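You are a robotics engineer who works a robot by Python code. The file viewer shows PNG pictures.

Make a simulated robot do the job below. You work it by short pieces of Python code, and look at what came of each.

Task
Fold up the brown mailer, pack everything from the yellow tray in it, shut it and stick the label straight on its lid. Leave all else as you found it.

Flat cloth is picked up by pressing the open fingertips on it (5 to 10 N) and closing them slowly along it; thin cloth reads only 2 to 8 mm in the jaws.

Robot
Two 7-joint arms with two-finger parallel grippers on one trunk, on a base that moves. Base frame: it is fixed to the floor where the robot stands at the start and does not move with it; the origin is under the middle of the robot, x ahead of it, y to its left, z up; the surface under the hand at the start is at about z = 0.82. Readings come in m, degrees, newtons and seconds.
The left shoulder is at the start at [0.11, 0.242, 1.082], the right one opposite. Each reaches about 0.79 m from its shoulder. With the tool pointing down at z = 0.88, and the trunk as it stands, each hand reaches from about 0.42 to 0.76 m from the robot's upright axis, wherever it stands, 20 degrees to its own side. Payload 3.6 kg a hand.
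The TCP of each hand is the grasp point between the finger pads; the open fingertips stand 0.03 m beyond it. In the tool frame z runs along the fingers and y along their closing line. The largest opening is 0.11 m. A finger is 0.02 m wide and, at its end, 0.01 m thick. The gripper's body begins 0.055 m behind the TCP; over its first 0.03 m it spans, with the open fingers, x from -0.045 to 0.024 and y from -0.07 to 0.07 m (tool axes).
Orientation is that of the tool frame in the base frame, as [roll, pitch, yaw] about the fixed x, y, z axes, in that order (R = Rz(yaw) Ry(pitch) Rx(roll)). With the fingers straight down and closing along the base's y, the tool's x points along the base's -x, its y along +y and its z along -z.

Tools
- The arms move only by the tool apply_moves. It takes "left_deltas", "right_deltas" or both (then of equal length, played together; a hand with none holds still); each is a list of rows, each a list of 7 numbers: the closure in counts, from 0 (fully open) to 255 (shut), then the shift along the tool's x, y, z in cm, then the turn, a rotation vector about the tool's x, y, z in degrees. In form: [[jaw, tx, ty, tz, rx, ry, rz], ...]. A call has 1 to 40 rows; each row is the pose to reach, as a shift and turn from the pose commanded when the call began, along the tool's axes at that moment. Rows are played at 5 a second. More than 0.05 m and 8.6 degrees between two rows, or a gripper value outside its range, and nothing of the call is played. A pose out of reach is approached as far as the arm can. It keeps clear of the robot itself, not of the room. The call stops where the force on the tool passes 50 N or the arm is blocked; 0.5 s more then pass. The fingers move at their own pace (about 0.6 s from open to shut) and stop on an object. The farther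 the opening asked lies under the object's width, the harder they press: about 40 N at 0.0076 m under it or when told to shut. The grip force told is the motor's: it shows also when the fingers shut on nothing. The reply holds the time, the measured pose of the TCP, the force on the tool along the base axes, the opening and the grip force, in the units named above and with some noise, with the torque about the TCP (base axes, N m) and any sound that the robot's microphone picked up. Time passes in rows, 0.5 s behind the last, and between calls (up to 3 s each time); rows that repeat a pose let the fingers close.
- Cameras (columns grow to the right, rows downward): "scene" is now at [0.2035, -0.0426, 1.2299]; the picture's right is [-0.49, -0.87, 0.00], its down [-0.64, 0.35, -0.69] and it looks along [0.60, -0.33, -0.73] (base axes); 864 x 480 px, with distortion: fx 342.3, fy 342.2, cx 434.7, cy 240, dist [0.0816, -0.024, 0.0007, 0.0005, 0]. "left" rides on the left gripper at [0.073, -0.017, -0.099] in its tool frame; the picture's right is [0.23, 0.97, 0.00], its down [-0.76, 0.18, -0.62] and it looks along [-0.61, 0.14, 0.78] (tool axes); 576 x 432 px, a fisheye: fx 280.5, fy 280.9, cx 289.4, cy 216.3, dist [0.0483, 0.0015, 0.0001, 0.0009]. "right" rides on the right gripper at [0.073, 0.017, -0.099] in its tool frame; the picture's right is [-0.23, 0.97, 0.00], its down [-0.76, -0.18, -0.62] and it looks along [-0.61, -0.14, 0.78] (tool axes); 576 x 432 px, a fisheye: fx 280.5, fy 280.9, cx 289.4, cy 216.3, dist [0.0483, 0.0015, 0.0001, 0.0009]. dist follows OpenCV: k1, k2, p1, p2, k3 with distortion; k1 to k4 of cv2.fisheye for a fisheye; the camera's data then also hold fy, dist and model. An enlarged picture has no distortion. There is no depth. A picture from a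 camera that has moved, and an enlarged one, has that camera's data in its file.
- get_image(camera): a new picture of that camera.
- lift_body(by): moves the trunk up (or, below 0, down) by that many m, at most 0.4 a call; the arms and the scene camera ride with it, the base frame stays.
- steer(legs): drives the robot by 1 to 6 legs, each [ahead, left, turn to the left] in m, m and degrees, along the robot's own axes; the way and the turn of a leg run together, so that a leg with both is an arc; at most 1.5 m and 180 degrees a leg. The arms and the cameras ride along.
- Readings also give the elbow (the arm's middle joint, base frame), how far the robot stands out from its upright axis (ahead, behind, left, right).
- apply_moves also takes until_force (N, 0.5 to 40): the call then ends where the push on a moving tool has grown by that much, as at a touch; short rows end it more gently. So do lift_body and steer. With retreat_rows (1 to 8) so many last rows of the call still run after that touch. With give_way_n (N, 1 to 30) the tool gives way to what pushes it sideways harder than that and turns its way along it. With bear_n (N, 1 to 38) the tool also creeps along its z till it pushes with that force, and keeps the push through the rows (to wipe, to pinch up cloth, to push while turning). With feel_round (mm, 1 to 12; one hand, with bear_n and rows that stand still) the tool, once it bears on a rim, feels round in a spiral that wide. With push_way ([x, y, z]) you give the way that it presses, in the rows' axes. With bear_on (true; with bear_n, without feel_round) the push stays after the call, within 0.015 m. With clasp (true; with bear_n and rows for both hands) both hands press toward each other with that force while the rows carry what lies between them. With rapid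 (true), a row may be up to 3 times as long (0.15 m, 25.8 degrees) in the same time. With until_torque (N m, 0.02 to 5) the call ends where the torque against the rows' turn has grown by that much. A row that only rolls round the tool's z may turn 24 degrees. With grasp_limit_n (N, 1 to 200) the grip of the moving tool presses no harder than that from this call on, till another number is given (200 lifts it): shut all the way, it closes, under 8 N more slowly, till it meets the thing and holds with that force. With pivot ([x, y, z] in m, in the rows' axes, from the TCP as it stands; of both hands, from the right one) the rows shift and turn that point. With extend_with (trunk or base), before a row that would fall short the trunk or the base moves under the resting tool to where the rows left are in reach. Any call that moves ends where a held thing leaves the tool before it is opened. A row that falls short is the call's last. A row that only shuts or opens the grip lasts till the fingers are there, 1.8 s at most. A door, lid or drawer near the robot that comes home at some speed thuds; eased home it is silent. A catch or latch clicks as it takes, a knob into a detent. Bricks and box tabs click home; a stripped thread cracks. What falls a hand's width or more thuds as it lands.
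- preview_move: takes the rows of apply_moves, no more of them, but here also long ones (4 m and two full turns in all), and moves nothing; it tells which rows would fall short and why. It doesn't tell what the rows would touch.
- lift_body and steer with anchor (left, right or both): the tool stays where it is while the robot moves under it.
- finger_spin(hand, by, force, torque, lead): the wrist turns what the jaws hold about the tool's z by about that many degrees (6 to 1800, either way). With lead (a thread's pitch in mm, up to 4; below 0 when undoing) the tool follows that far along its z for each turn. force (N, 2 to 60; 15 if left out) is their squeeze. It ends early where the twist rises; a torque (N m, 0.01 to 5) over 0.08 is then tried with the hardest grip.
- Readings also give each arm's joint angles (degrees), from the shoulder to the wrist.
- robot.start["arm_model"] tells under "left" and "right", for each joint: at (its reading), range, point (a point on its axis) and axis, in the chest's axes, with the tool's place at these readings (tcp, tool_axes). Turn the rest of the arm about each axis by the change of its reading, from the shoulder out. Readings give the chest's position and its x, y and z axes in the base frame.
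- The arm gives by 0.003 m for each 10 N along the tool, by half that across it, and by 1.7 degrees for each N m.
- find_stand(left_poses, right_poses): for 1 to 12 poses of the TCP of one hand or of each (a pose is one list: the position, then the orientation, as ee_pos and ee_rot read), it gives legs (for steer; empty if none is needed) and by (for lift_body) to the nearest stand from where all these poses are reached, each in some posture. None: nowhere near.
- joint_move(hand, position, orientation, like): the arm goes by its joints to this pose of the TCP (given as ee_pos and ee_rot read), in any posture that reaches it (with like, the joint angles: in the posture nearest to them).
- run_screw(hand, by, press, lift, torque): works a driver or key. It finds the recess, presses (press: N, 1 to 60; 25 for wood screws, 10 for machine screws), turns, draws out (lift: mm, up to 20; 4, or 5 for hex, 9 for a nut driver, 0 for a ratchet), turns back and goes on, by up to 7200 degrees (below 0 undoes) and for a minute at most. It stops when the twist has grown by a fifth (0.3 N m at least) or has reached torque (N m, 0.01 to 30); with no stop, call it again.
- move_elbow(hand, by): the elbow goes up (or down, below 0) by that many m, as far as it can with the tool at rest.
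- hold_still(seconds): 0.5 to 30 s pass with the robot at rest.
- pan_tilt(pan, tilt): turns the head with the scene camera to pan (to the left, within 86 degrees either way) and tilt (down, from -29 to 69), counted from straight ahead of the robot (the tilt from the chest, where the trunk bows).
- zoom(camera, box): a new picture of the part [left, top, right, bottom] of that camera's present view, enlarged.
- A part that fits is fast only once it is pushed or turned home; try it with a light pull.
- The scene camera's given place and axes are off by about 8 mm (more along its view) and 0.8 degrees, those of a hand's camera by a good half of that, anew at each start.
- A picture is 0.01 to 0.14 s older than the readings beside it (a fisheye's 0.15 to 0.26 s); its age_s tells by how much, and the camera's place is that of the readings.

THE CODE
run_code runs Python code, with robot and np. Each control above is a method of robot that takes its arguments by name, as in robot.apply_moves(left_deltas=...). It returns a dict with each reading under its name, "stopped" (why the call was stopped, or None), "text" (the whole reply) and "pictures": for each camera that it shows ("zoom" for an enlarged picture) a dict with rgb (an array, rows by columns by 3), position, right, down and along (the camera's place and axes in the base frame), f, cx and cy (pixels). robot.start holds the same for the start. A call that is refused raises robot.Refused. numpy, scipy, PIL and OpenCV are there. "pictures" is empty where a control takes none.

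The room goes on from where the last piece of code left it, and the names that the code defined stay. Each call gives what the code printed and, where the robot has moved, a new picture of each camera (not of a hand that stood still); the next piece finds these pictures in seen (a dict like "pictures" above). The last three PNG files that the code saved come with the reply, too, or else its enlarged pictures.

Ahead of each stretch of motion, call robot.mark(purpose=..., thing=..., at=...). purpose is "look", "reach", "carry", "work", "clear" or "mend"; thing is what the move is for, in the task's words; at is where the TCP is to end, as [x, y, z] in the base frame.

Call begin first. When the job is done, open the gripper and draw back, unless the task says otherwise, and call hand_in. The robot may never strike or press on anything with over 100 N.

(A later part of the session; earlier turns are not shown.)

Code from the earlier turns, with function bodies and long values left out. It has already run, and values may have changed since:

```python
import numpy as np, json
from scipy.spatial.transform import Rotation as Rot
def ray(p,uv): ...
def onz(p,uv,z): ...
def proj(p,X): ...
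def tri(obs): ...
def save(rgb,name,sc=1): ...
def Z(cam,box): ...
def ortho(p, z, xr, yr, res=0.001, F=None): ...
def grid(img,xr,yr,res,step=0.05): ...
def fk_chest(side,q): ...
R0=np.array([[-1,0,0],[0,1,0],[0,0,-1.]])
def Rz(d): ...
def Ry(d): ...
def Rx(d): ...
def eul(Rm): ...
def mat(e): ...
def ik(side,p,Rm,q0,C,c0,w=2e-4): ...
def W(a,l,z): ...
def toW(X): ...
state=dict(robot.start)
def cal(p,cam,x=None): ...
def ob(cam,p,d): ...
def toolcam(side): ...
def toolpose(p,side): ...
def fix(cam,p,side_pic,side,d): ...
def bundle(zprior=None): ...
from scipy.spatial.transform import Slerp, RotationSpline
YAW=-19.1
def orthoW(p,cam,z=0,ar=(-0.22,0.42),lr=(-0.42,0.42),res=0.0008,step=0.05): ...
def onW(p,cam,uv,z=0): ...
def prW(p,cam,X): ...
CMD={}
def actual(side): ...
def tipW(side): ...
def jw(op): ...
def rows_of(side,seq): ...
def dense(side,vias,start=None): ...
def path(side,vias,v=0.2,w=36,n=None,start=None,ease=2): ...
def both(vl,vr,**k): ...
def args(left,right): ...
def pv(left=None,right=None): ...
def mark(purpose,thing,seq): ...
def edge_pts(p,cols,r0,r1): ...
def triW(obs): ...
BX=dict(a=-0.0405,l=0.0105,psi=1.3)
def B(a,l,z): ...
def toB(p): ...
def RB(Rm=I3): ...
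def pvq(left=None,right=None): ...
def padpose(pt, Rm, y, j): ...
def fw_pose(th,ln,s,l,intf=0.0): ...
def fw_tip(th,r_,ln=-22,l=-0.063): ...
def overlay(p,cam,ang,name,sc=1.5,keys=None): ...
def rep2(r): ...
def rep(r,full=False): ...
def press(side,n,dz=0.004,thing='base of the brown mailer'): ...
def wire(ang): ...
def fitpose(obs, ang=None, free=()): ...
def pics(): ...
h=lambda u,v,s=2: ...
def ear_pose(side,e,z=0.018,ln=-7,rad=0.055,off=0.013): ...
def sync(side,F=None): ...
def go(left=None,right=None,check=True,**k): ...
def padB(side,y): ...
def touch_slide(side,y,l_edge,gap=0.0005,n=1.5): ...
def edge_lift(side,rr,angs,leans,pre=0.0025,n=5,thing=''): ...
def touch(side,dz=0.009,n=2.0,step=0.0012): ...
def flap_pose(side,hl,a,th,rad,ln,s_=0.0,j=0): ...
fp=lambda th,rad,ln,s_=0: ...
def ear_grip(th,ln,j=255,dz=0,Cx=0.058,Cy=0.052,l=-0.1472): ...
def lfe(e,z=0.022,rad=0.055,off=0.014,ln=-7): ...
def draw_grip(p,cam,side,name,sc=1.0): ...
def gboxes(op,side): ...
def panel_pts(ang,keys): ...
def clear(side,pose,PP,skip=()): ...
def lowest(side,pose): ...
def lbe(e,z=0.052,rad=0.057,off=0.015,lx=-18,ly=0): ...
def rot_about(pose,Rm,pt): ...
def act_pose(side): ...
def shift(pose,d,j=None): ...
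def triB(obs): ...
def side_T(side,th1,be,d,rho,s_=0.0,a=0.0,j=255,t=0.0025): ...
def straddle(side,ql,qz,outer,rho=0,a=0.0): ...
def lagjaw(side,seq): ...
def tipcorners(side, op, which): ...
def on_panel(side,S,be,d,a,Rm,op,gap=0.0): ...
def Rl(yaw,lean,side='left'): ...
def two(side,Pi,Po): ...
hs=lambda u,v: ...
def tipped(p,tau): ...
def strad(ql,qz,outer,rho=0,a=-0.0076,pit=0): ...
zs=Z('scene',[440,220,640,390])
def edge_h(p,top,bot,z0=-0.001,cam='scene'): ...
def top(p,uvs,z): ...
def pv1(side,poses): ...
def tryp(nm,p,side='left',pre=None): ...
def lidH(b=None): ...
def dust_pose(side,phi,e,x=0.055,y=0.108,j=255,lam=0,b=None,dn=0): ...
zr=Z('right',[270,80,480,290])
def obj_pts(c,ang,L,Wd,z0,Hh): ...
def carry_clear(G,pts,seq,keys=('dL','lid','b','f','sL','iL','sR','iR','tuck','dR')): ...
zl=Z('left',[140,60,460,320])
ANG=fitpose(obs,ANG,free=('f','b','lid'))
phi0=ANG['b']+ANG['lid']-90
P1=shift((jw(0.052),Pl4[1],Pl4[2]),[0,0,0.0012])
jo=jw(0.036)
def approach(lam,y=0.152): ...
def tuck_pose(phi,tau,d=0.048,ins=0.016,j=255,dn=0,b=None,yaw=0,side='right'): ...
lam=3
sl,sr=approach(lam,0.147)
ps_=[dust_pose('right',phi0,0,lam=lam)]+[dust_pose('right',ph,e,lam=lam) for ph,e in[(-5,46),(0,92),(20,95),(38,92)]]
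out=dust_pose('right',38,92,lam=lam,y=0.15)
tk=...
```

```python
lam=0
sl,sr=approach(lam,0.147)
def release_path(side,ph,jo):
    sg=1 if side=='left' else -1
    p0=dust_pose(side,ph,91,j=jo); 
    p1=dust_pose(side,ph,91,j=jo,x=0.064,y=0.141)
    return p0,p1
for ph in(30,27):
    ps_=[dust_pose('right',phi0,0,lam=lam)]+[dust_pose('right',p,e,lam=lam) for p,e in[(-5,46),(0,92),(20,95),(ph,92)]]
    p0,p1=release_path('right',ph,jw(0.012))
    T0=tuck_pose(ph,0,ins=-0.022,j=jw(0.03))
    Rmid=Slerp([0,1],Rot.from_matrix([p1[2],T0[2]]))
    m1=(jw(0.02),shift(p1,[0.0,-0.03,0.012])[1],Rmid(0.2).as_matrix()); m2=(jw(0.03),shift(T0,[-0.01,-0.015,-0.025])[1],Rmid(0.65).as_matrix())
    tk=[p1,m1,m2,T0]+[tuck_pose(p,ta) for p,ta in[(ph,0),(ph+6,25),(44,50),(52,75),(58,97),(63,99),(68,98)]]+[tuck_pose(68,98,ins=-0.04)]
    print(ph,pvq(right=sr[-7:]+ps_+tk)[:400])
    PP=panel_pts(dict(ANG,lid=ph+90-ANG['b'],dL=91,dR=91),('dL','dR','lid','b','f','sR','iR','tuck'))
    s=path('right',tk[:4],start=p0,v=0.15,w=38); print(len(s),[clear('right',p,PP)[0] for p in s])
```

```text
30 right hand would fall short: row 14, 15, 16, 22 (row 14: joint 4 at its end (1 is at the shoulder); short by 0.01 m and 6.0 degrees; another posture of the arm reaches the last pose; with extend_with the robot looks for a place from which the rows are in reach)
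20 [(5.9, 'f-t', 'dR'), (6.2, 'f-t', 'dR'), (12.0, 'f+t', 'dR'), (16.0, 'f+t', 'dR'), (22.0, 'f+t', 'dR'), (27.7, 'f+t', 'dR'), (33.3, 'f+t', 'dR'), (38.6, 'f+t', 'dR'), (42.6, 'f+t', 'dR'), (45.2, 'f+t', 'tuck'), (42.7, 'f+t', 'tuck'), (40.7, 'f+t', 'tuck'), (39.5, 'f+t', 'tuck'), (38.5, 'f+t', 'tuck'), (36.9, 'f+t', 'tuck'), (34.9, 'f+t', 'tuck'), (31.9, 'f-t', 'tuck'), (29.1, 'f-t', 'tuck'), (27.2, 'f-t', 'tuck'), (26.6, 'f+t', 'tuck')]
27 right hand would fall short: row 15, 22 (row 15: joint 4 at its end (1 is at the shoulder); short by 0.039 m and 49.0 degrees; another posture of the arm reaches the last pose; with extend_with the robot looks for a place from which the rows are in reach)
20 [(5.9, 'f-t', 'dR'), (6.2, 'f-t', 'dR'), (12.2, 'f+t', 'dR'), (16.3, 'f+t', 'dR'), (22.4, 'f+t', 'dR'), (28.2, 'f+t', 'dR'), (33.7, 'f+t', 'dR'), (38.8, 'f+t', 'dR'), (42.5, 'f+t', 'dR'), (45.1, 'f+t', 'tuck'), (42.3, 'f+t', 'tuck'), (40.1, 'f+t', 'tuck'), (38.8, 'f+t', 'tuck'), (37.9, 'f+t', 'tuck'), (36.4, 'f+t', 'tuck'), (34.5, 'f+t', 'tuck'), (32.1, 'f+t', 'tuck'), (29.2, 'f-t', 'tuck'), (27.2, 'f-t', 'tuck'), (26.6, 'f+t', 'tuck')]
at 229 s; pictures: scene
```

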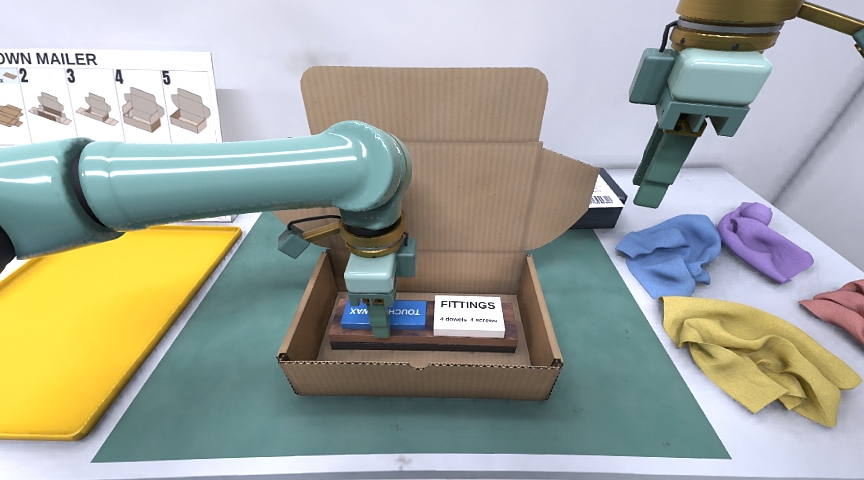

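```python
def trace(side,seq,q=None,back=0,up=0,left=0,verbose=True):
    C=np.array(state['chest axes']).T; c0=np.array(state['chest position'])+Rz(YAW)@np.array([-back,left,up])
    q=np.array(state[side+'_joint angles'] if q is None else q,float); out=[]
    for j,tip,Rw in seq:
        Rb=Rz(YAW)@Rw@R0; q,ep,er=ik(side,W(*tip)-Rb[:,2]*0.03,Rb,q,C,c0)
        pts=fk_chest(side,q)[2]; el=toW(C@pts[3]+c0); wr=toW(C@pts[5]+c0)
        out.append((q.copy(),ep,er))
        if verbose: print(np.round(q).astype(int),round(ep,1),round(er,1),'elb',np.round(el,2),'wr',np.round(wr,2))
    return out
ph=30
ps_=[sr[-1],dust_pose('right',phi0,0)]+[dust_pose('right',p,e) for p,e in[(-5,46),(0,92),(20,95),(ph,92)]]
p0,p1=release_path('right',ph,jw(0.012)); T0=tuck_pose(ph,0,ins=-0.022,j=jw(0.03))
Rmid=Slerp([0,1],Rot.from_matrix([p1[2],T0[2]]))
m1=(jw(0.02),shift(p1,[0.0,-0.03,0.012])[1],Rmid(0.2).as_matrix()); m2=(jw(0.03),shift(T0,[-0.01,-0.015,-0.025])[1],Rmid(0.65).as_matrix())
s=path('right',[p1,m1,m2,T0],start=p0,n=10,ease=0.01)
tk=[tuck_pose(p,ta) for p,ta in[(ph,0),(ph+6,25),(44,50),(52,75),(58,97),(63,99),(68,98)]]
_=trace('right',ps_+s+tk)
print(); _=trace('right',ps_+s+tk,back=0.06)
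```

```text
[ 121   22  -81   60  162 -151   16] 0.0 0.0 elb [-0.14 -0.34  0.35] wr [ 0.08 -0.19  0.45]
[ 115   25  -78   67  155 -147   15] 0.0 0.0 elb [-0.14 -0.35  0.32] wr [ 0.08 -0.19  0.41]
[ 123   29  -91   79  157 -131   57] 0.0 0.0 elb [-0.16 -0.37  0.35] wr [ 0.04 -0.17  0.42]
[ 132   27 -101   90  151 -113  100] 0.0 0.0 elb [-0.17 -0.36  0.39] wr [-0.   -0.13  0.41]
[ 132   35  -99  118  124 -101  120] 0.0 0.0 elb [-0.19 -0.4   0.38] wr [-0.11 -0.12  0.37]
[ 131   37 -100  130  111 -100  128] 0.0 0.0 elb [-0.19 -0.41  0.37] wr [-0.16 -0.12  0.34]
[ 134   42  -96  137  112 -100  125] 0.0 0.0 elb [-0.21 -0.43  0.38] wr [-0.2  -0.14  0.36]
[129  54 -92 144 102 -93 110] 1.1 1.2 elb [-0.24 -0.48  0.34] wr [-0.21 -0.19  0.35]
[124  63 -87 144  98 -81  87] 5.6 5.8 elb [-0.27 -0.51  0.32] wr [-0.2  -0.23  0.35]
[119  73 -85 144  94 -63  63] 6.1 6.3 elb [-0.31 -0.53  0.29] wr [-0.2  -0.27  0.34]
[115  80 -86 144  88 -45  41] 3.1 3.2 elb [-0.35 -0.55  0.28] wr [-0.2  -0.3   0.32]
[112  84 -87 142  92 -30  17] 0.0 0.0 elb [-0.37 -0.55  0.27] wr [-0.19 -0.32  0.3 ]
[102  84 -81 135 127 -23 -31] 0.0 0.0 elb [-0.37 -0.55  0.26] wr [-0.17 -0.35  0.29]
[ 89  81 -69 128 159 -31 -69] 0.0 0.0 elb [-0.35 -0.55  0.25] wr [-0.13 -0.36  0.28]
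[ 66  71 -43 120 164 -47 -74] 0.0 0.0 elb [-0.32 -0.53  0.2 ] wr [-0.1  -0.37  0.27]
[ 59  58 -31 110 164 -65 -72] 0.0 0.0 elb [-0.29 -0.5   0.15] wr [-0.06 -0.36  0.26]
[ 63  54 -34 113 157 -59 -70] 0.0 0.0 elb [-0.27 -0.49  0.15] wr [-0.06 -0.33  0.26]
[ 48  51 -22 120 149 -61 -96] 0.0 0.0 elb [-0.29 -0.48  0.11] wr [-0.09 -0.33  0.24]
[  34   44  -12  124  143  -69 -126] 0.0 0.0 elb [-0.33 -0.46  0.05] wr [-0.11 -0.32  0.2 ]
[  26   34   -5  123  140  -80 -157] 0.0 0.0 elb [-0.35 -0.42  0.01] wr [-0.12 -0.32  0.15]
[  24   14    7  119  138 -107 -172] 0.0 0.0 elb [-0.35 -0.32 -0.03] wr [-0.11 -0.32  0.13]
[  24    4   13  118  141 -122 -172] 0.0 0.0 elb [-0.35 -0.27 -0.04] wr [-0.11 -0.32  0.11]
[  24   -1   16  117  144 -131 -172] 0.0 0.0 elb [-0.35 -0.25 -0.04] wr [-0.11 -0.32  0.1 ]

[ 122    0  -83   13  149 -149  -14] 0.6 0.6 elb [-0.19 -0.22  0.36] wr [ 0.08 -0.19  0.45]
[ 118   10  -83   34  148 -143   -8] 0.0 0.0 elb [-0.18 -0.27  0.33] wr [ 0.08 -0.19  0.41]
[ 125   19  -99   56  157 -129   42] 0.0 0.0 elb [-0.2  -0.32  0.36] wr [ 0.04 -0.17  0.42]
[ 134   19 -110   71  154 -110   86] 0.0 0.0 elb [-0.22 -0.32  0.4 ] wr [-0.   -0.13  0.41]
[ 135   30 -108  105  123  -91  105] 0.0 0.0 elb [-0.24 -0.38  0.4 ] wr [-0.11 -0.12  0.37]
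[ 135   34 -108  118  107  -89  115] 0.0 0.0 elb [-0.25 -0.39  0.39] wr [-0.16 -0.12  0.34]
[ 138   39 -106  126  106  -88  112] 0.0 0.0 elb [-0.27 -0.42  0.4 ] wr [-0.2  -0.14  0.36]
[ 134   51 -103  133   94  -81   99] 0.0 0.0 elb [-0.3  -0.47  0.36] wr [-0.21 -0.19  0.35]
[ 130   60 -101  137   85  -70   84] 0.0 0.0 elb [-0.32 -0.5   0.33] wr [-0.22 -0.23  0.34]
[127  68 -99 137  79 -55  66] 0.0 0.0 elb [-0.35 -0.52  0.31] wr [-0.22 -0.26  0.33]
[124  73 -99 135  80 -39  43] 0.0 0.0 elb [-0.37 -0.53  0.3 ] wr [-0.21 -0.29  0.31]
[119  75 -96 130  98 -26   7] 0.0 0.0 elb [-0.38 -0.54  0.28] wr [-0.19 -0.32  0.3 ]
[100  75 -79 123 132 -27 -37] 0.0 0.0 elb [-0.38 -0.54  0.26] wr [-0.17 -0.35  0.29]
[ 87  71 -65 115 156 -37 -65] 0.0 0.0 elb [-0.36 -0.53  0.23] wr [-0.13 -0.36  0.28]
[ 76  63 -51 106 164 -53 -73] 0.0 0.0 elb [-0.34 -0.51  0.2 ] wr [-0.1  -0.37  0.27]
[ 68  50 -36  95 164 -73 -71] 0.0 0.0 elb [-0.3  -0.47  0.15] wr [-0.06 -0.36  0.26]
[ 70  46 -38  97 158 -68 -70] 0.0 0.0 elb [-0.29 -0.46  0.15] wr [-0.06 -0.33  0.26]
[ 57  44 -27 106 151 -69 -97] 0.0 0.0 elb [-0.31 -0.45  0.11] wr [-0.09 -0.33  0.24]
[  44   39  -17  110  144  -75 -127] 0.0 0.0 elb [-0.34 -0.43  0.06] wr [-0.11 -0.32  0.2 ]
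[  36   30   -9  109  141  -85 -158] 0.0 0.0 elb [-0.36 -0.4   0.02] wr [-0.12 -0.32  0.15]
[  34   10    7  105  138 -113 -172] 0.0 0.0 elb [-0.36 -0.3  -0.02] wr [-0.11 -0.32  0.13]
[  34    1   14  104  139 -128 -172] 0.0 0.0 elb [-0.36 -0.26 -0.02] wr [-0.11 -0.32  0.11]
[  34   -4   18  103  142 -137 -172] 0.0 0.0 elb [-0.36 -0.23 -0.02] wr [-0.11 -0.32  0.1 ]
at 229 s; pictures: none, as the robot has not moved
```

```python
def tuckB(phi,tau,d=0.055,ins=0.016,j=255,dn=0,b=None,gam=-20,back=0):
    C=lidH(b)+Ry(-phi)@np.array([0,0,0.159]); Rt_=Ry(-(phi+tau)); u=Rt_[:,2]; g=np.radians(gam)
    zc_=np.array([0,-1.,0])*np.cos(g)+u*np.sin(g); lc=Rt_[:,0]; Rm=np.stack([np.cross(lc,zc_),lc,zc_],1)
    pt=C+d*u+np.array([0,-(0.1345-ins),0])+dn*lc+back*zc_
    return (j,B(*pt),RB(Rm))
ph=30
print(np.round(tuckB(68,98)[2],2))
ps_=[sr[-1],dust_pose('right',phi0,0,y=0.112)]+[dust_pose('right',p,e,y=0.112) for p,e in[(-5,46),(0,92),(20,95),(ph,92)]]
jo2=jw(0.012)
p0=dust_pose('right',ph,91,j=jo2,y=0.112); p1=dust_pose('right',ph,91,j=jo2,x=0.056,y=0.143)
T0=tuckB(ph,0,back=0.035,j=jw(0.03))
m1=(jw(0.02),shift(p1,[0.006,-0.028,0.012])[1],RB(Ry(-22)@Rx(14)@Rz(15)))
m2=(jw(0.03),B(-0.02,-0.178,0.225),RB(Ry(-18)@Rx(52)@Rz(55)))
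s=path('right',[p1,m1,m2,T0],start=p0,v=0.15,w=38)
PP=panel_pts(dict(ANG,lid=ph+90-ANG['b'],dL=91,dR=91),('dL','dR','lid','b','f','sR','iR','tuck'))
print(len(s),[clear('right',p,PP)[0] for p in s])
tk=[tuckB(p,ta) for p,ta in[(ph,0),(ph+6,25),(44,50),(52,75),(58,97),(63,99),(68,98)]]+[tuckB(68,98,back=0.04)]
_=trace('right',ps_+s[::2]+tk)
print(pvq(right=[sr[-4]]+ps_+s+tk)[:500], len(ps_+s+tk))
```

```text
[[ 0.24 -0.97  0.06]
 [ 0.34  0.02 -0.94]
 [ 0.91  0.24  0.33]]
32 [(5.9, 'f-t', 'dR'), (7.9, 'f+t', 'dR'), (7.8, 'box', 'tuck'), (12.0, 'box', 'tuck'), (17.2, 'f+t', 'dR'), (22.7, 'f+t', 'dR'), (28.3, 'f+t', 'dR'), (33.7, 'f+t', 'dR'), (38.6, 'f+t', 'dR'), (40.1, 'f+t', 'tuck'), (40.7, 'f+t', 'tuck'), (41.6, 'f+t', 'tuck'), (40.3, 'f+t', 'tuck'), (38.2, 'f+t', 'tuck'), (35.6, 'f+t', 'tuck'), (33.3, 'f+t', 'tuck'), (31.5, 'f+t', 'tuck'), (30.5, 'f+t', 'tuck'), (30.2, 'f+t', 'tuck'), (30.4, 'f+t', 'tuck'), (31.0, 'f+t', 'tuck'), (31.8, 'f+t', 'tuck'), (32.4, 'f+t', 'tuck'), (32.2, 'f+t', 'tuck'), (31.6, 'f+t', 'tuck'), (30.7, 'f+t', 'tuck'), (29.4, 'f+t', 'tuck'), (27.0, 'f-t', 'tuck'), (24.7, 'f-t', 'tuck'), (22.3, 'f-t', 'tuck'), (20.7, 'f-t', 'tuck'), (20.2, 'f+t', 'tuck')]
[ 121   22  -81   60  162 -151   16] 0.0 0.0 elb [-0.14 -0.34  0.35] wr [ 0.08 -0.19  0.45]
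[ 115   25  -78   66  156 -148   15] 0.0 0.0 elb [-0.14 -0.35  0.32] wr [ 0.08 -0.19  0.42]
[ 124   29  -91   79  157 -131   57] 0.0 0.0 elb [-0.16 -0.37  0.36] wr [ 0.04 -0.17  0.42]
[ 133   27 -102   89  152 -113  100] 0.0 0.0 elb [-0.17 -0.36  0.39] wr [-0.   -0.13  0.42]
[ 133   35  -99  118  125 -101  120] 0.0 0.0 elb [-0.19 -0.4   0.39] wr [-0.11 -0.12  0.38]
[ 132   37 -100  130  112 -100  128] 0.0 0.0 elb [-0.19 -0.41  0.38] wr [-0.16 -0.12  0.34]
[ 133   37  -99  131  113 -101  128] 0.0 0.0 elb [-0.19 -0.41  0.38] wr [-0.16 -0.12  0.35]
[133  42 -94 131 119 -99 117] 0.0 0.0 elb [-0.21 -0.43  0.38] wr [-0.17 -0.15  0.38]
[127  53 -87 128 123 -95  90] 0.0 0.0 elb [-0.23 -0.47  0.34] wr [-0.14 -0.2   0.39]
[120  61 -81 129 122 -85  69] 0.0 0.0 elb [-0.26 -0.5   0.31] wr [-0.14 -0.25  0.39]
[114  67 -75 127 125 -76  44] 0.0 0.0 elb [-0.28 -0.52  0.29] wr [-0.13 -0.29  0.38]
[106  70 -71 123 134 -69  19] 0.0 0.0 elb [-0.3  -0.53  0.27] wr [-0.12 -0.32  0.36]
[102  69 -68 117 146 -71   6] 0.0 0.0 elb [-0.29 -0.53  0.27] wr [-0.09 -0.34  0.36]
[104  66 -70 110 156 -78  14] 0.0 0.0 elb [-0.28 -0.52  0.27] wr [-0.06 -0.35  0.36]
[ 97  62 -64 103 164 -86  25] 0.0 0.0 elb [-0.26 -0.51  0.25] wr [-0.04 -0.35  0.35]
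[  77   50  -35   98  164 -105   52] 0.0 0.1 elb [-0.23 -0.47  0.18] wr [-0.01 -0.36  0.34]
[  66   35  -14   96  164 -121   80] 0.9 2.0 elb [-0.21 -0.42  0.12] wr [-0.   -0.36  0.32]
[  62   30   -8   95  164 -122   94] 1.8 3.9 elb [-0.21 -0.4   0.1 ] wr [ 0.   -0.37  0.29]
[  58   24   -2   95  164 -122  108] 1.8 4.1 elb [-0.21 -0.37  0.07] wr [ 0.   -0.37  0.27]
[  55   19    3   95  164 -122  121] 1.0 2.3 elb [-0.21 -0.34  0.05] wr [ 0.01 -0.36  0.24]
[  51   17    3   96  163 -115  128] 0.0 0.0 elb [-0.23 -0.34  0.04] wr [ 0.   -0.36  0.22]
[  47   16    4  100  158 -106  134] 0.0 0.0 elb [-0.24 -0.33  0.02] wr [-0.01 -0.35  0.2 ]
[  47   12    3  104  151 -100  136] 0.0 0.0 elb [-0.24 -0.31  0.02] wr [-0.02 -0.31  0.21]
[  46   10    4  105  159 -117  116] 0.0 0.0 elb [-0.24 -0.3   0.01] wr [-0.03 -0.31  0.2 ]
[  43    9    5  109  163 -133   96] 0.0 0.0 elb [-0.25 -0.3   0.  ] wr [-0.04 -0.31  0.2 ]
[  40    7    8  113  164 -149   75] 0.0 0.0 elb [-0.27 -0.29 -0.01] wr [-0.06 -0.31  0.19]
[  38    2   11  117  164 -163   57] 0.0 0.0 elb [-0.28 -0.26 -0.01] wr [-0.08 -0.31  0.19]
[  35    1   12  118  162 -164   49] 0.0 0.0 elb [-0.29 -0.26 -0.02] wr [-0.09 -0.31  0.18]
[  33    0   13  119  160 -164   43] 0.0 0.0 elb [-0.3  -0.25 -0.03] wr [-0.09 -0.31  0.16]
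[  35    7   16  117  164 -160   41] 0.0 0.0 elb [-0.3  -0.29 -0.02] wr [-0.09 -0.35  0.18]
Traceback (most recent call last):
  File "code146", line 19, in <module>
    print(pvq(right=[sr[-4]]+ps_+s+tk)[:500], len(ps_+s+tk))
          ~~~^^^^^^^^^^^^^^^^^^^^^^^^^
  File "code33", line 3, in pvq
    return robot.preview_move(**args(left,right))['text']
           ~~~~~~~~~~~~~~~~~~^^^^^^^^^^^^^^^^^^^^
Refused: the rows must be a list of 1 to 40 entries
at 229 s; pictures: none, as the robot has not moved
```

```python
sl,sr=approach(2,0.148)
PP=panel_pts(ANG,('dL','dR','lid','b','f','sL','iL','tuck'))
print(min(clear('left',p,PP)[0] for p in sl),min(clear('right',p,PP)[0] for p in sr[-7:]))
mark('reach','dust flaps of the brown mailer',sl)
r=go(sl+[sl[-1]],sr+[sr[-1]])
zl=Z('left',[170,80,410,320]); zr=Z('right',[170,80,410,320]); zs=Z('scene',[230,90,650,410])
save(zl['rgb'],'a.png',1.5); save(zr['rgb'],'b.png',1.5); save(zs['rgb'],'c.png',1.5)
```

```text
(17.1, 'f+t', 'dL') (18.3, 'f-t', 'dR')
t=231.4 stopped=None
 l tcp[0.0763 0.2055 0.2624] tip[0.0735 0.2044 0.2326] F[-0.3  0.3  0.5] T[-0.02  0.    0.01] op 0.0365 gf 0.1 elb[-0.15  0.34  0.37] q[ 126   25  -93   57  162 -140   -1]
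 r tcp[ 0.067  -0.1841  0.262 ] tip[ 0.0645 -0.183   0.2321] F[ 0.1  0.1 -0.4] T[-0.01 -0.   -0.01] op 0.0362 gf 0.1 elb[-0.15 -0.34  0.36] q[ 124   23  -86   60  162 -143    9]
 >> left joints allow a turn about the tool's z of: [180.0, -180.0] | right joints allow a turn about the tool's z of: [170.0, -190.0] | stops so far: 1, the hardest at 51 N
   box tip left [0.0989 0.1954 0.2316] planned [0.0997 0.194  0.2313] rot err [-0.2  0.3  0.3]
   box tip right [ 0.0998 -0.1921  0.2311] planned [ 0.0997 -0.194   0.2313] rot err [ 0.  -0.1  0.2]
at 231 s; pictures: scene, right, left, a.png, b.png, c.png
```

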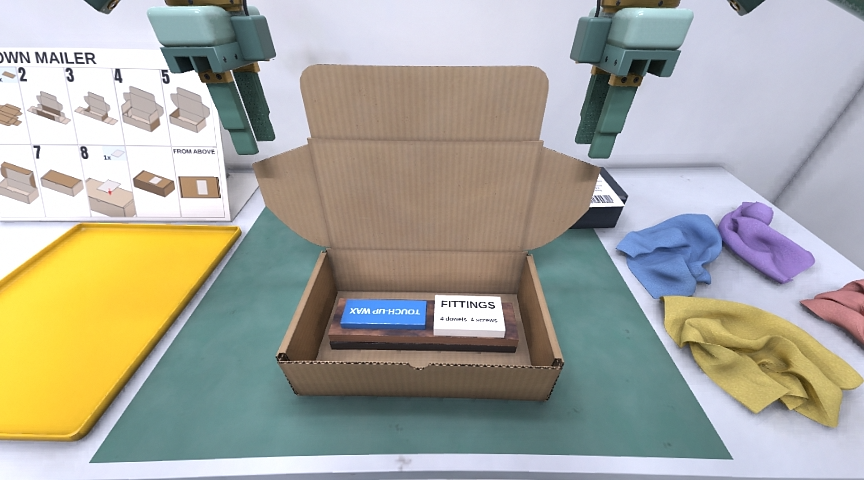

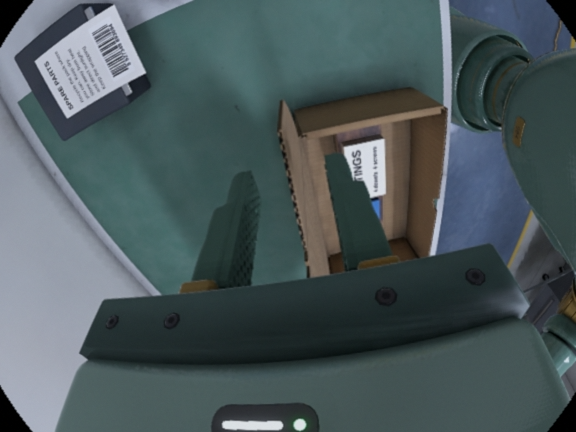

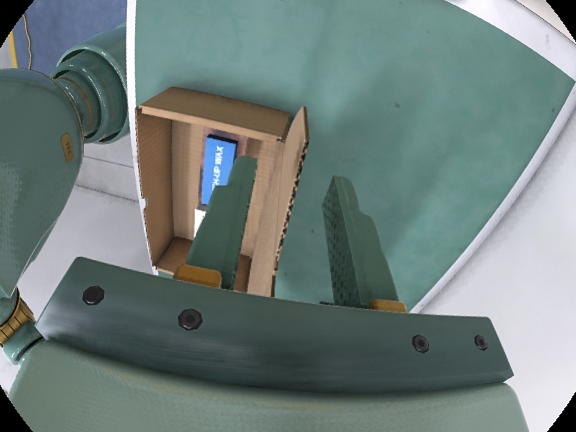

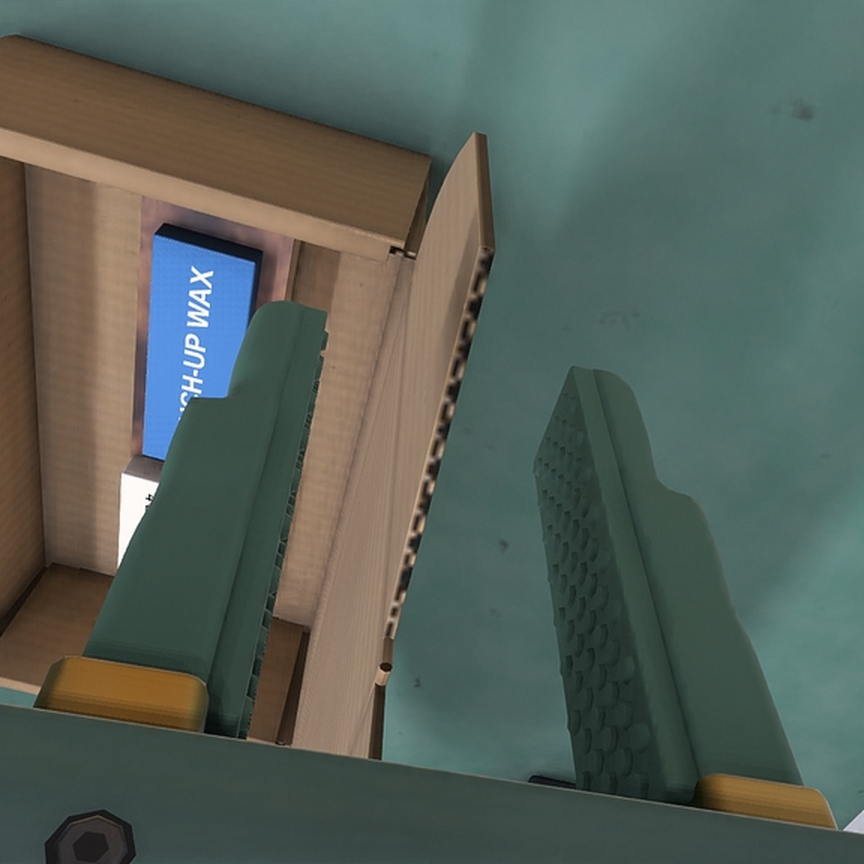

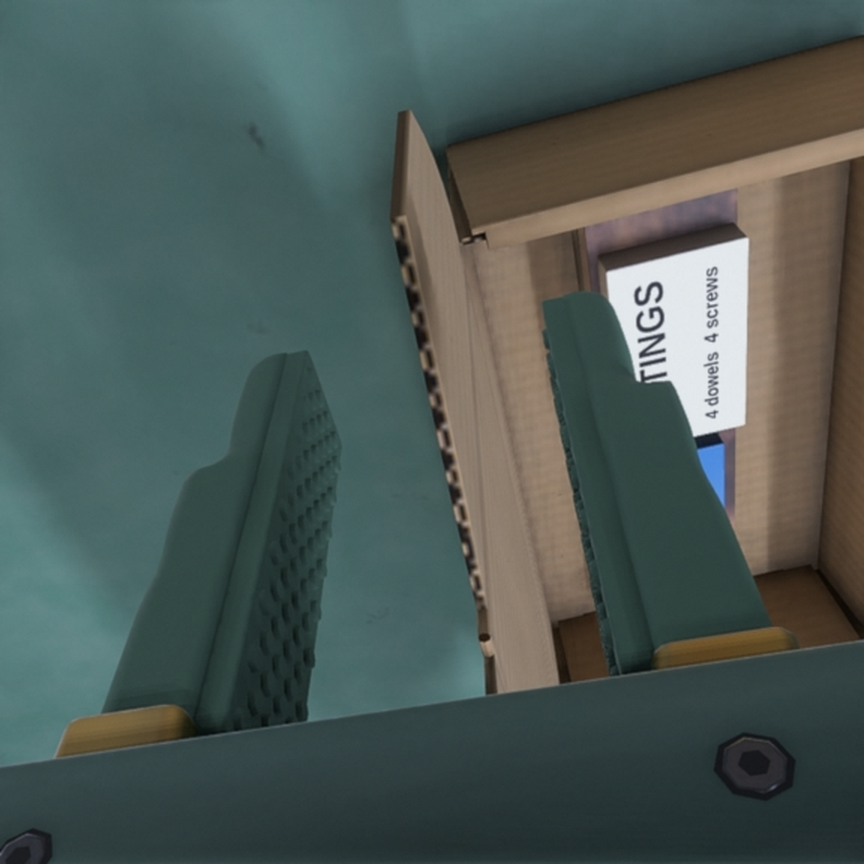

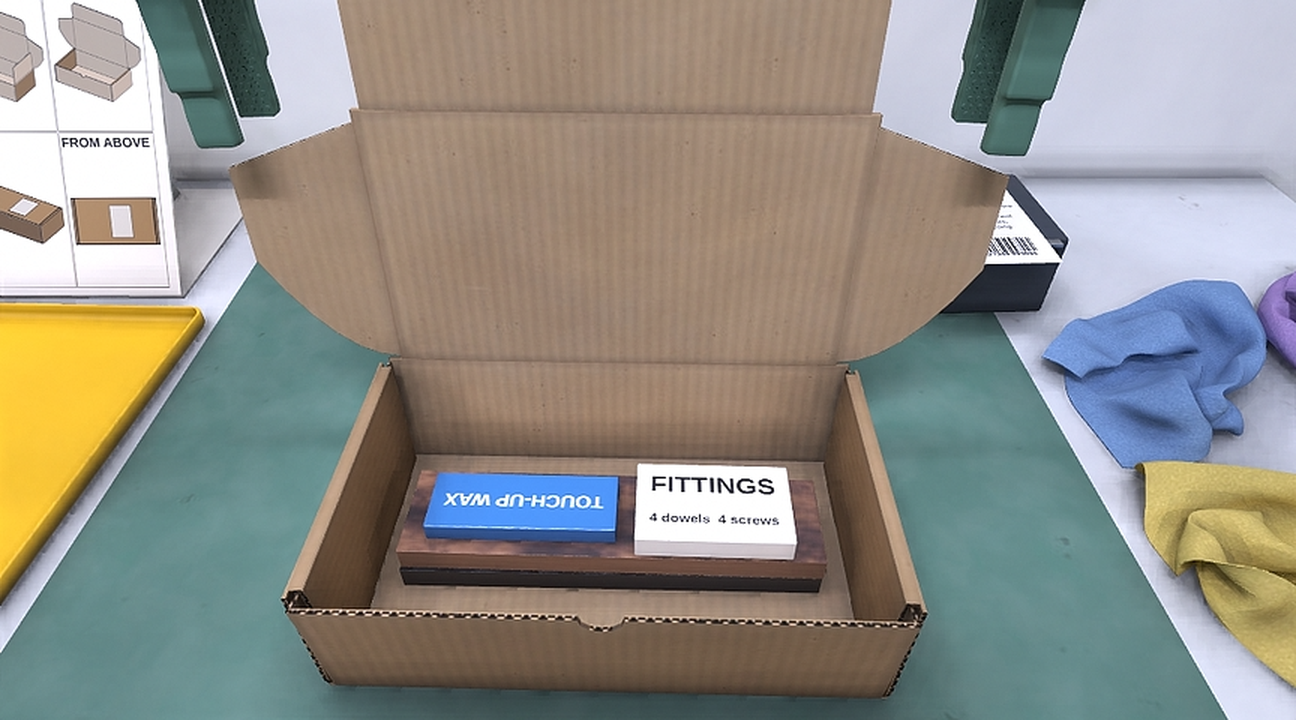

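```python
Lp=seen['left'];Rp=seen['right']
for nm,a_,b_ in[('L tip top',(487,248),(230,168)),('L tip low',(479,134),(257,262)),('L lid corner',(385,667),(352,110)),('L back top',(412,255),(391,360)),('L sL back',(398,240),(383,365))]:
    print(nm,triB([(zl,'left',hs(*a_)),(zs,'scene',hs(*b_))]))
for nm,a_,b_ in[('R tip top',(398,218),(1007,177)),('R tip low',(406,112),(983,270)),('R lid corner',(486,638),(881,114)),('R back top',(466,240),(846,366)),('R sR back',(474,226),(857,372))]:
    print(nm,triB([(zr,'right',hs(*a_)),(zs,'scene',hs(*b_))]))
print('fl',triB([(Lp,'left',[138,107]),(zs,'scene',hs(288,610))]),'fr',triB([(Rp,'right',[445,108]),(zs,'scene',hs(921,624))]))
print('notch',triB([(Lp,'left',[144,203]),(Rp,'right',[434,202]),(zs,'scene',hs(601,628))]))
lab6=Z('right',[5,0,160,145]); save(lab6['rgb'],'a.png',1.5)
overlay(zs,'scene',ANG,'b.png',1.5,keys=['b','f','lid','dL','dR','tuck','sL','sR'])
```

```text
L tip top (array([0.1009, 0.2094, 0.208 ]), array([0., 0.]))
L tip low (array([0.0955, 0.2097, 0.1506]), array([0.0009, 0.0009]))
L lid corner (array([0.1039, 0.1358, 0.2398]), array([0.0007, 0.0007]))
L back top (array([0.0881, 0.1442, 0.0803]), array([0.0008, 0.0008]))
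L sL back (array([0.0827, 0.1479, 0.0807]), array([0.0009, 0.0009]))
R tip top (array([ 0.0997, -0.2114,  0.207 ]), array([0.0004, 0.0004]))
R tip low (array([ 0.0939, -0.2119,  0.1511]), array([0.0001, 0.0001]))
R lid corner (array([ 0.1026, -0.1387,  0.2403]), array([0.0006, 0.0006]))
R back top (array([ 0.0858, -0.1458,  0.0813]), array([0.0024, 0.0024]))
R sR back (array([ 0.0817, -0.1509,  0.0812]), array([0.0011, 0.0011]))
fl (array([-0.0845,  0.1457,  0.0766]), array([0.0008, 0.0008])) fr (array([-0.0866, -0.1475,  0.0788]), array([0.0001, 0.0001]))
notch (array([-0.0877, -0.0014,  0.0715]), array([0.0007, 0.0007, 0.0007]))
at 231 s; pictures: a.png, b.png
```

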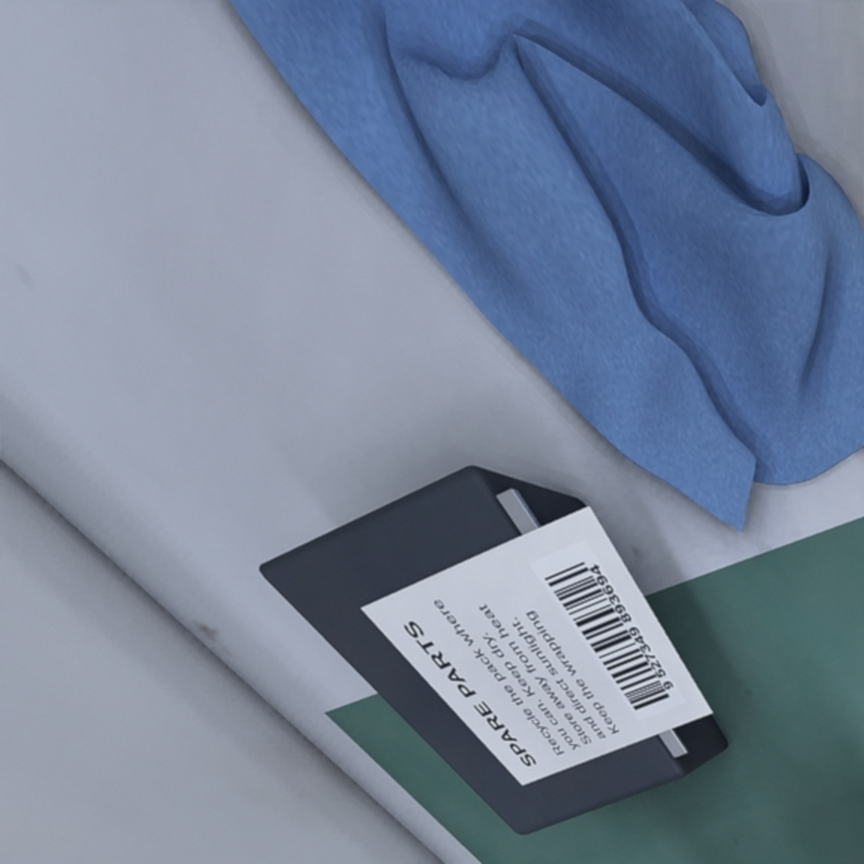

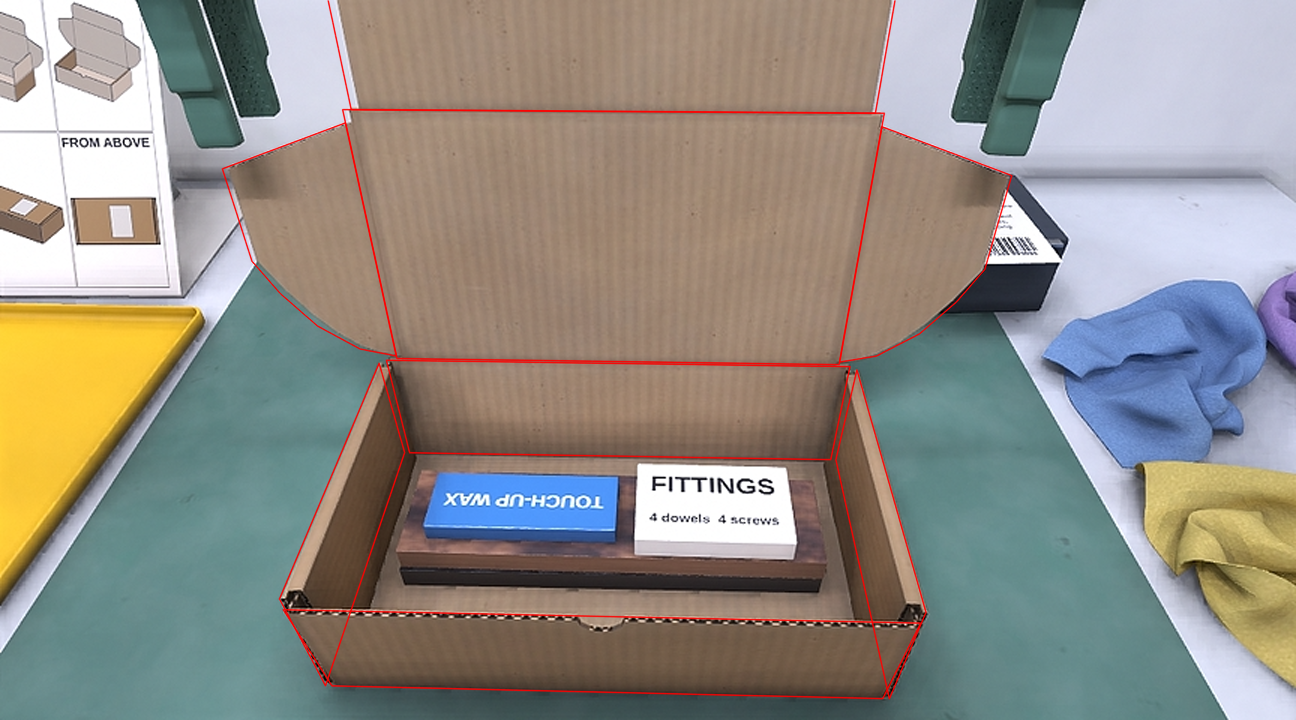

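```python
BX['l']-=0.0012; BX['psi']-=0.25
def lidH(b=None): return np.array([0.0872,0,0.0815])
def dust_pose(side,phi,e,x=0.055,y=0.112,j=255,lam=0,b=None,dn=0):
    sg=1 if side=='left' else -1; Rl_=Ry(-phi); Rf=Rl_@Rz(sg*e)
    pt=lidH(b)+Rl_@np.array([0,sg*0.1375,y])+Rf@np.array([dn,sg*x,0])
    return (j,B(*pt),RB(Rf@Rz(-sg*90)@Ry(-lam)))
phi0=-5.8; S={}
for side in('left','right'):
    g0=dust_pose(side,phi0,0,j=jw(0.016)); s=path(side,[g0],n=4,ease=1.2)
    s=[((jw(0.036) if i<2 else jw(0.016)),p[1],p[2]) for i,p in enumerate(s)]
    S[side]=s+[dust_pose(side,phi0,0)]*2
mark('reach','dust flaps of the brown mailer',S['left'])
r=go(S['left'],S['right'],grasp_limit_n=20)
assert 0.001<r['left_opening']<0.005 and 0.001<r['right_opening']<0.005
es=np.r_[2,6,np.arange(13,88,7.4),91,93]
F={sd:[dust_pose(sd,np.interp(e,[0,75,93],[phi0,phi0,-2]),e) for e in es] for sd in('left','right')}
mark('work','dust flaps of the brown mailer',F['left'])
r=go(F['left']+[F['left'][-1]]*2,F['right']+[F['right'][-1]]*2)
zs=Z('scene',[250,130,630,410]); save(zs['rgb'],'c.png',1.5)
```

```text
t=233.9 stopped=None
 l tcp[0.0767 0.2004 0.2252] tip[0.0739 0.2006 0.1953] F[ 0.1 -0.1  1.3] T[ 0.02 -0.15  0.03] op 0.0018 gf 20.4 elb[-0.15  0.34  0.35] q[ 122   26  -92   62  156 -136   -2]
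 r tcp[ 0.0648 -0.1844  0.225 ] tip[ 0.0619 -0.1844  0.1951] F[ 0.4 -0.4  0.1] T[-0.04  0.05 -0.05] op 0.0021 gf 18.8 elb[-0.14 -0.35  0.34] q[ 119   25  -86   65  156 -140    9]
 >> left joints allow a turn about the tool's z of: [190.0, -190.0] | right joints allow a turn about the tool's z of: [180.0, -200.0] | stops so far: 1, the hardest at 51 N
   mean left [0.43 0.05 2.19]
   mean right [0.65 0.12 0.05]
   box tip left [0.0985 0.1932 0.1943] planned [0.0985 0.1925 0.1929] rot err [ 0.3 -0.3 -0.1]
   box tip right [ 0.098  -0.192   0.1941] planned [ 0.0985 -0.1925  0.1929] rot err [-0.1 -0.2  0. ]
t=237.4 stopped=None
 l tcp[0.0102 0.1428 0.2265] tip[0.0091 0.143  0.1965] F[0.2 0.6 4.3] T[ 0.06 -0.06 -0.05] op 0.0018 gf 21.1 elb[-0.19  0.35  0.43] q[ 142   26 -117   86  158 -104   85]
 r tcp[ 0.0027 -0.1258  0.2276] tip[ 0.0019 -0.1257  0.1976] F[-0.2  1.  -3.3] T[-0.04  0.03  0.13] op 0.0019 gf 18.7 elb[-0.18 -0.35  0.42] q[ 139   24 -112   86  157 -106   93]
 >> left joints allow a turn about the tool's z of: [300.0, -90.0] | right joints allow a turn about the tool's z of: [90.0, -310.0] | stops so far: 1, the hardest at 51 N
   mean left [1.1  0.44 3.5 ]
   mean right [-0.46  0.26 -2.99]
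   box tip left [0.0355 0.1336 0.1955] planned [0.0362 0.1346 0.1953] rot err [ 0.2  0.1 -0.2]
   box tip right [ 0.0363 -0.1352  0.1966] planned [ 0.0362 -0.1346  0.1953] rot err [ 0.1 -0.4  0.1]
at 237 s; pictures: scene, right, left, c.png
```

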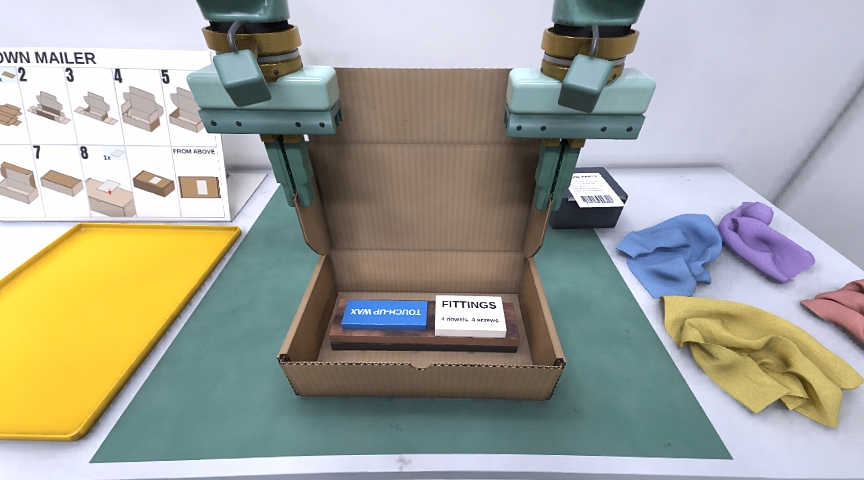

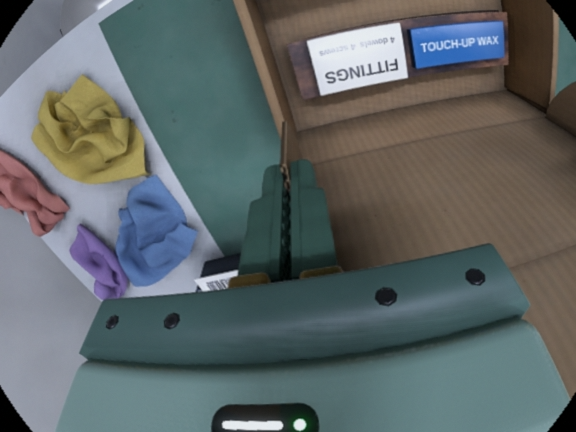

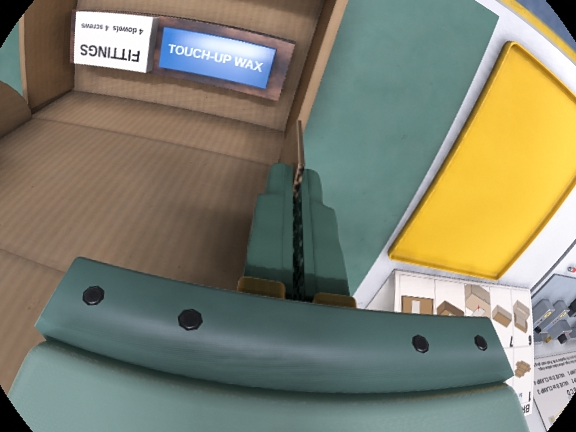

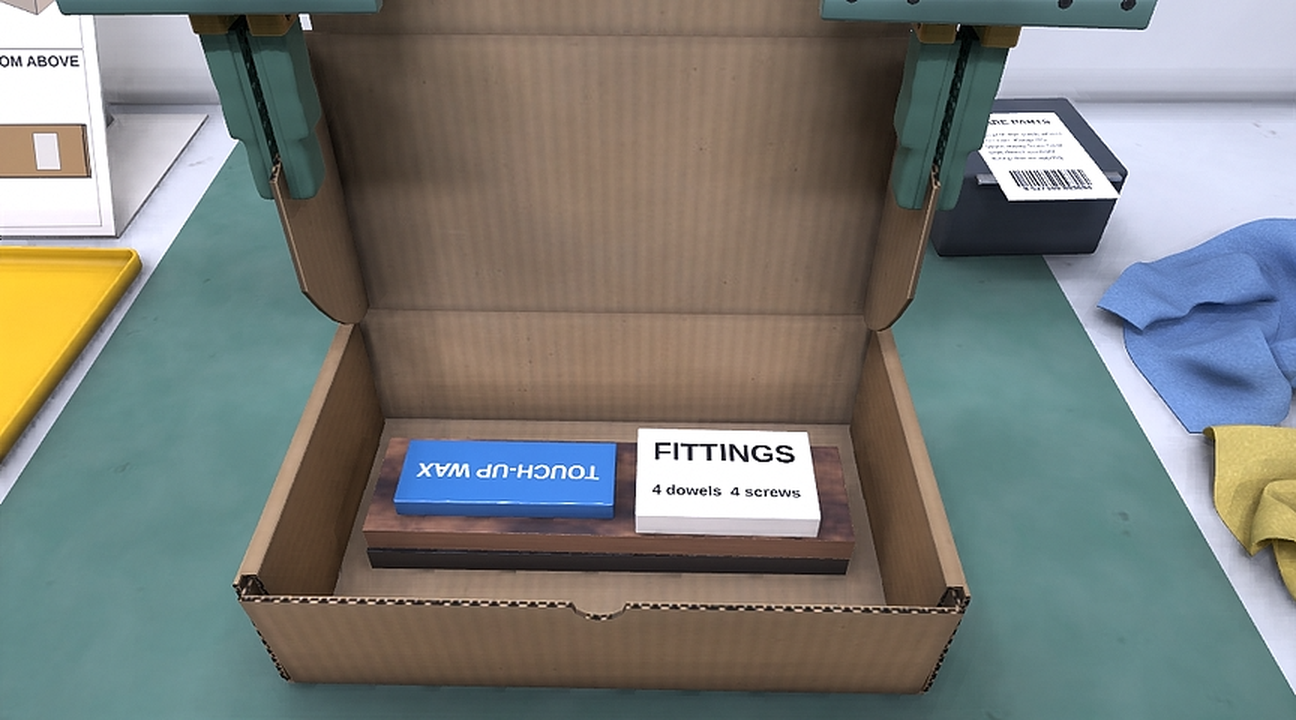

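```python
def lidpt(phi,x,y,l): return lidH()+Ry(-phi)@np.array([-x,l,y])
def lid_polys(phi,tau,e=89):
    P={}
    P['lid']=np.array([lidpt(phi,0,y,l) for y,l in[(0,-0.1375),(0,0.1375),(0.159,0.1375),(0.159,-0.1375)]])
    for nm,sg in(('dL',1),('dR',-1)):
        P[nm]=np.array([lidpt(phi,x*np.sin(np.radians(e)),y,sg*(0.1375+x*np.cos(np.radians(e)))) for x,y in[(0,0.002),(0.022,0.007),(0.045,0.024),(0.062,0.047),(0.073,0.069),(0.073,0.126),(0,0.152)]])
    t=np.radians(tau)
    P['tuck']=np.array([lidpt(phi,d*np.sin(t),0.159+d*np.cos(t),l) for l,d in[(-0.133,0),(-0.133,0.055),(-0.127,0.071),(-0.113,0.076),(0.113,0.076),(0.127,0.071),(0.133,0.055),(0.133,0)]])
    return P
def PPl(phi,tau,e=89):
    out=panel_pts(ANG,('f','b','sL','iL','sR','iR'))
    for k,poly in lid_polys(phi,tau,e).items():
        c=poly.mean(0); ed=np.concatenate([np.linspace(poly[i],poly[(i+1)%len(poly)],max(3,int(np.linalg.norm(poly[i]-poly[(i+1)%len(poly)])/0.003))) for i in range(len(poly))])
        out[k]=np.concatenate([c+(ed-c)*s for s in np.linspace(0.05,1,20)])
    return out
FC=np.array([[x,y,0] for x in(-0.0095,0.0095) for y in(-0.009,0.009)])
def on_tuck(phi,tau,dc,l,Rm,gap=0.0):
    # closed fingertip centred over the tuck's outer face at dc from the crease, just touching
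    Rt_=Ry(-(phi+tau)); u=Rt_[:,2]; n=Rt_[:,0]; C=lidpt(phi,0,0.159,l)
    hgt=-((FC@Rm.T)@n).min()
    return (255,B(*(C+dc*u+(0.0012+gap+hgt)*n)),RB(Rm))
def on_lid(phi,y,l,Rm,gap=0.0):
    Rt_=Ry(-phi); n=Rt_[:,0]; hgt=-((FC@Rm.T)@n).min()
    return (255,B(*(lidpt(phi,0,y,l)+(0.0012+gap+hgt)*n)),RB(Rm))
ph=31
dz={'left':0.0008,'right':-0.001}
A={sd:[shift(dust_pose(sd,p,e),[0,0,dz[sd]]) for p,e in[(0,93),(4,93),(9,93),(14,93),(19,93),(24,93),(28,92.5),(ph,92)]] for sd in('left','right')}
jo2=jw(0.011)
b0=(jo2,)+A['right'][-1][1:]
Rp0=Ry(-20)@Rx(8)
vb=[dust_pose('right',ph,91,j=jo2,y=0.15),(255,B(*lidpt(ph,0.047,0.205,-0.128)),RB(Ry(-28))),(255,B(*lidpt(ph,0.012,0.25,-0.095)),RB(Ry(-24)@Rx(3))),(255,B(*lidpt(ph,-0.022,0.243,-0.05)),RB(Ry(-21)@Rx(6))),on_tuck(ph,0,0.061,-0.02,Rp0,gap=0.001)]
sb=path('right',vb,start=b0,v=0.14)
PP=PPl(ph,0); print([clear('right',p,PP)[0] for p in sb])
print(pvq(A['left'],A['right']+sb)[:400])
_=trace('right',A['right'][-1:]+sb[1::2])
```

```text
[(2.4, 'f-t', 'dR'), (4.0, 'f-t', 'dR'), (19.3, 'box', 'tuck'), (39.7, 'f+', 'tuck'), (30.4, 'f+', 'tuck'), (18.9, 'f+t', 'tuck'), (12.1, 'f-t', 'tuck'), (14.0, 'f-t', 'tuck'), (12.8, 'f-t', 'tuck'), (11.4, 'f-t', 'tuck'), (4.4, 'f-t', 'tuck'), (1.7, 'f-t', 'tuck')]
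every row is in reach
[ 137   35 -106  131  109  -94  128] 0.0 0.0 elb [-0.2 -0.4  0.4] wr [-0.17 -0.12  0.34]
[ 141   36 -104  132  114  -95  128] 0.0 0.0 elb [-0.21 -0.4   0.41] wr [-0.18 -0.12  0.36]
[ 148   36 -101  130  127  -98  125] 0.0 0.0 elb [-0.23 -0.4   0.44] wr [-0.2  -0.12  0.41]
[ 152   33  -97  121  138 -101  119] 0.0 0.0 elb [-0.24 -0.39  0.46] wr [-0.19 -0.11  0.46]
[ 151   27  -95  109  144 -103  114] 0.0 0.0 elb [-0.23 -0.36  0.47] wr [-0.16 -0.08  0.5 ]
[ 147   20  -94   99  143 -101  111] 0.0 0.0 elb [-0.2  -0.33  0.46] wr [-0.13 -0.05  0.5 ]
[144  19 -94 100 140 -98 112] 0.0 0.0 elb [-0.19 -0.32  0.45] wr [-0.12 -0.04  0.48]
at 237 s; pictures: scene
```

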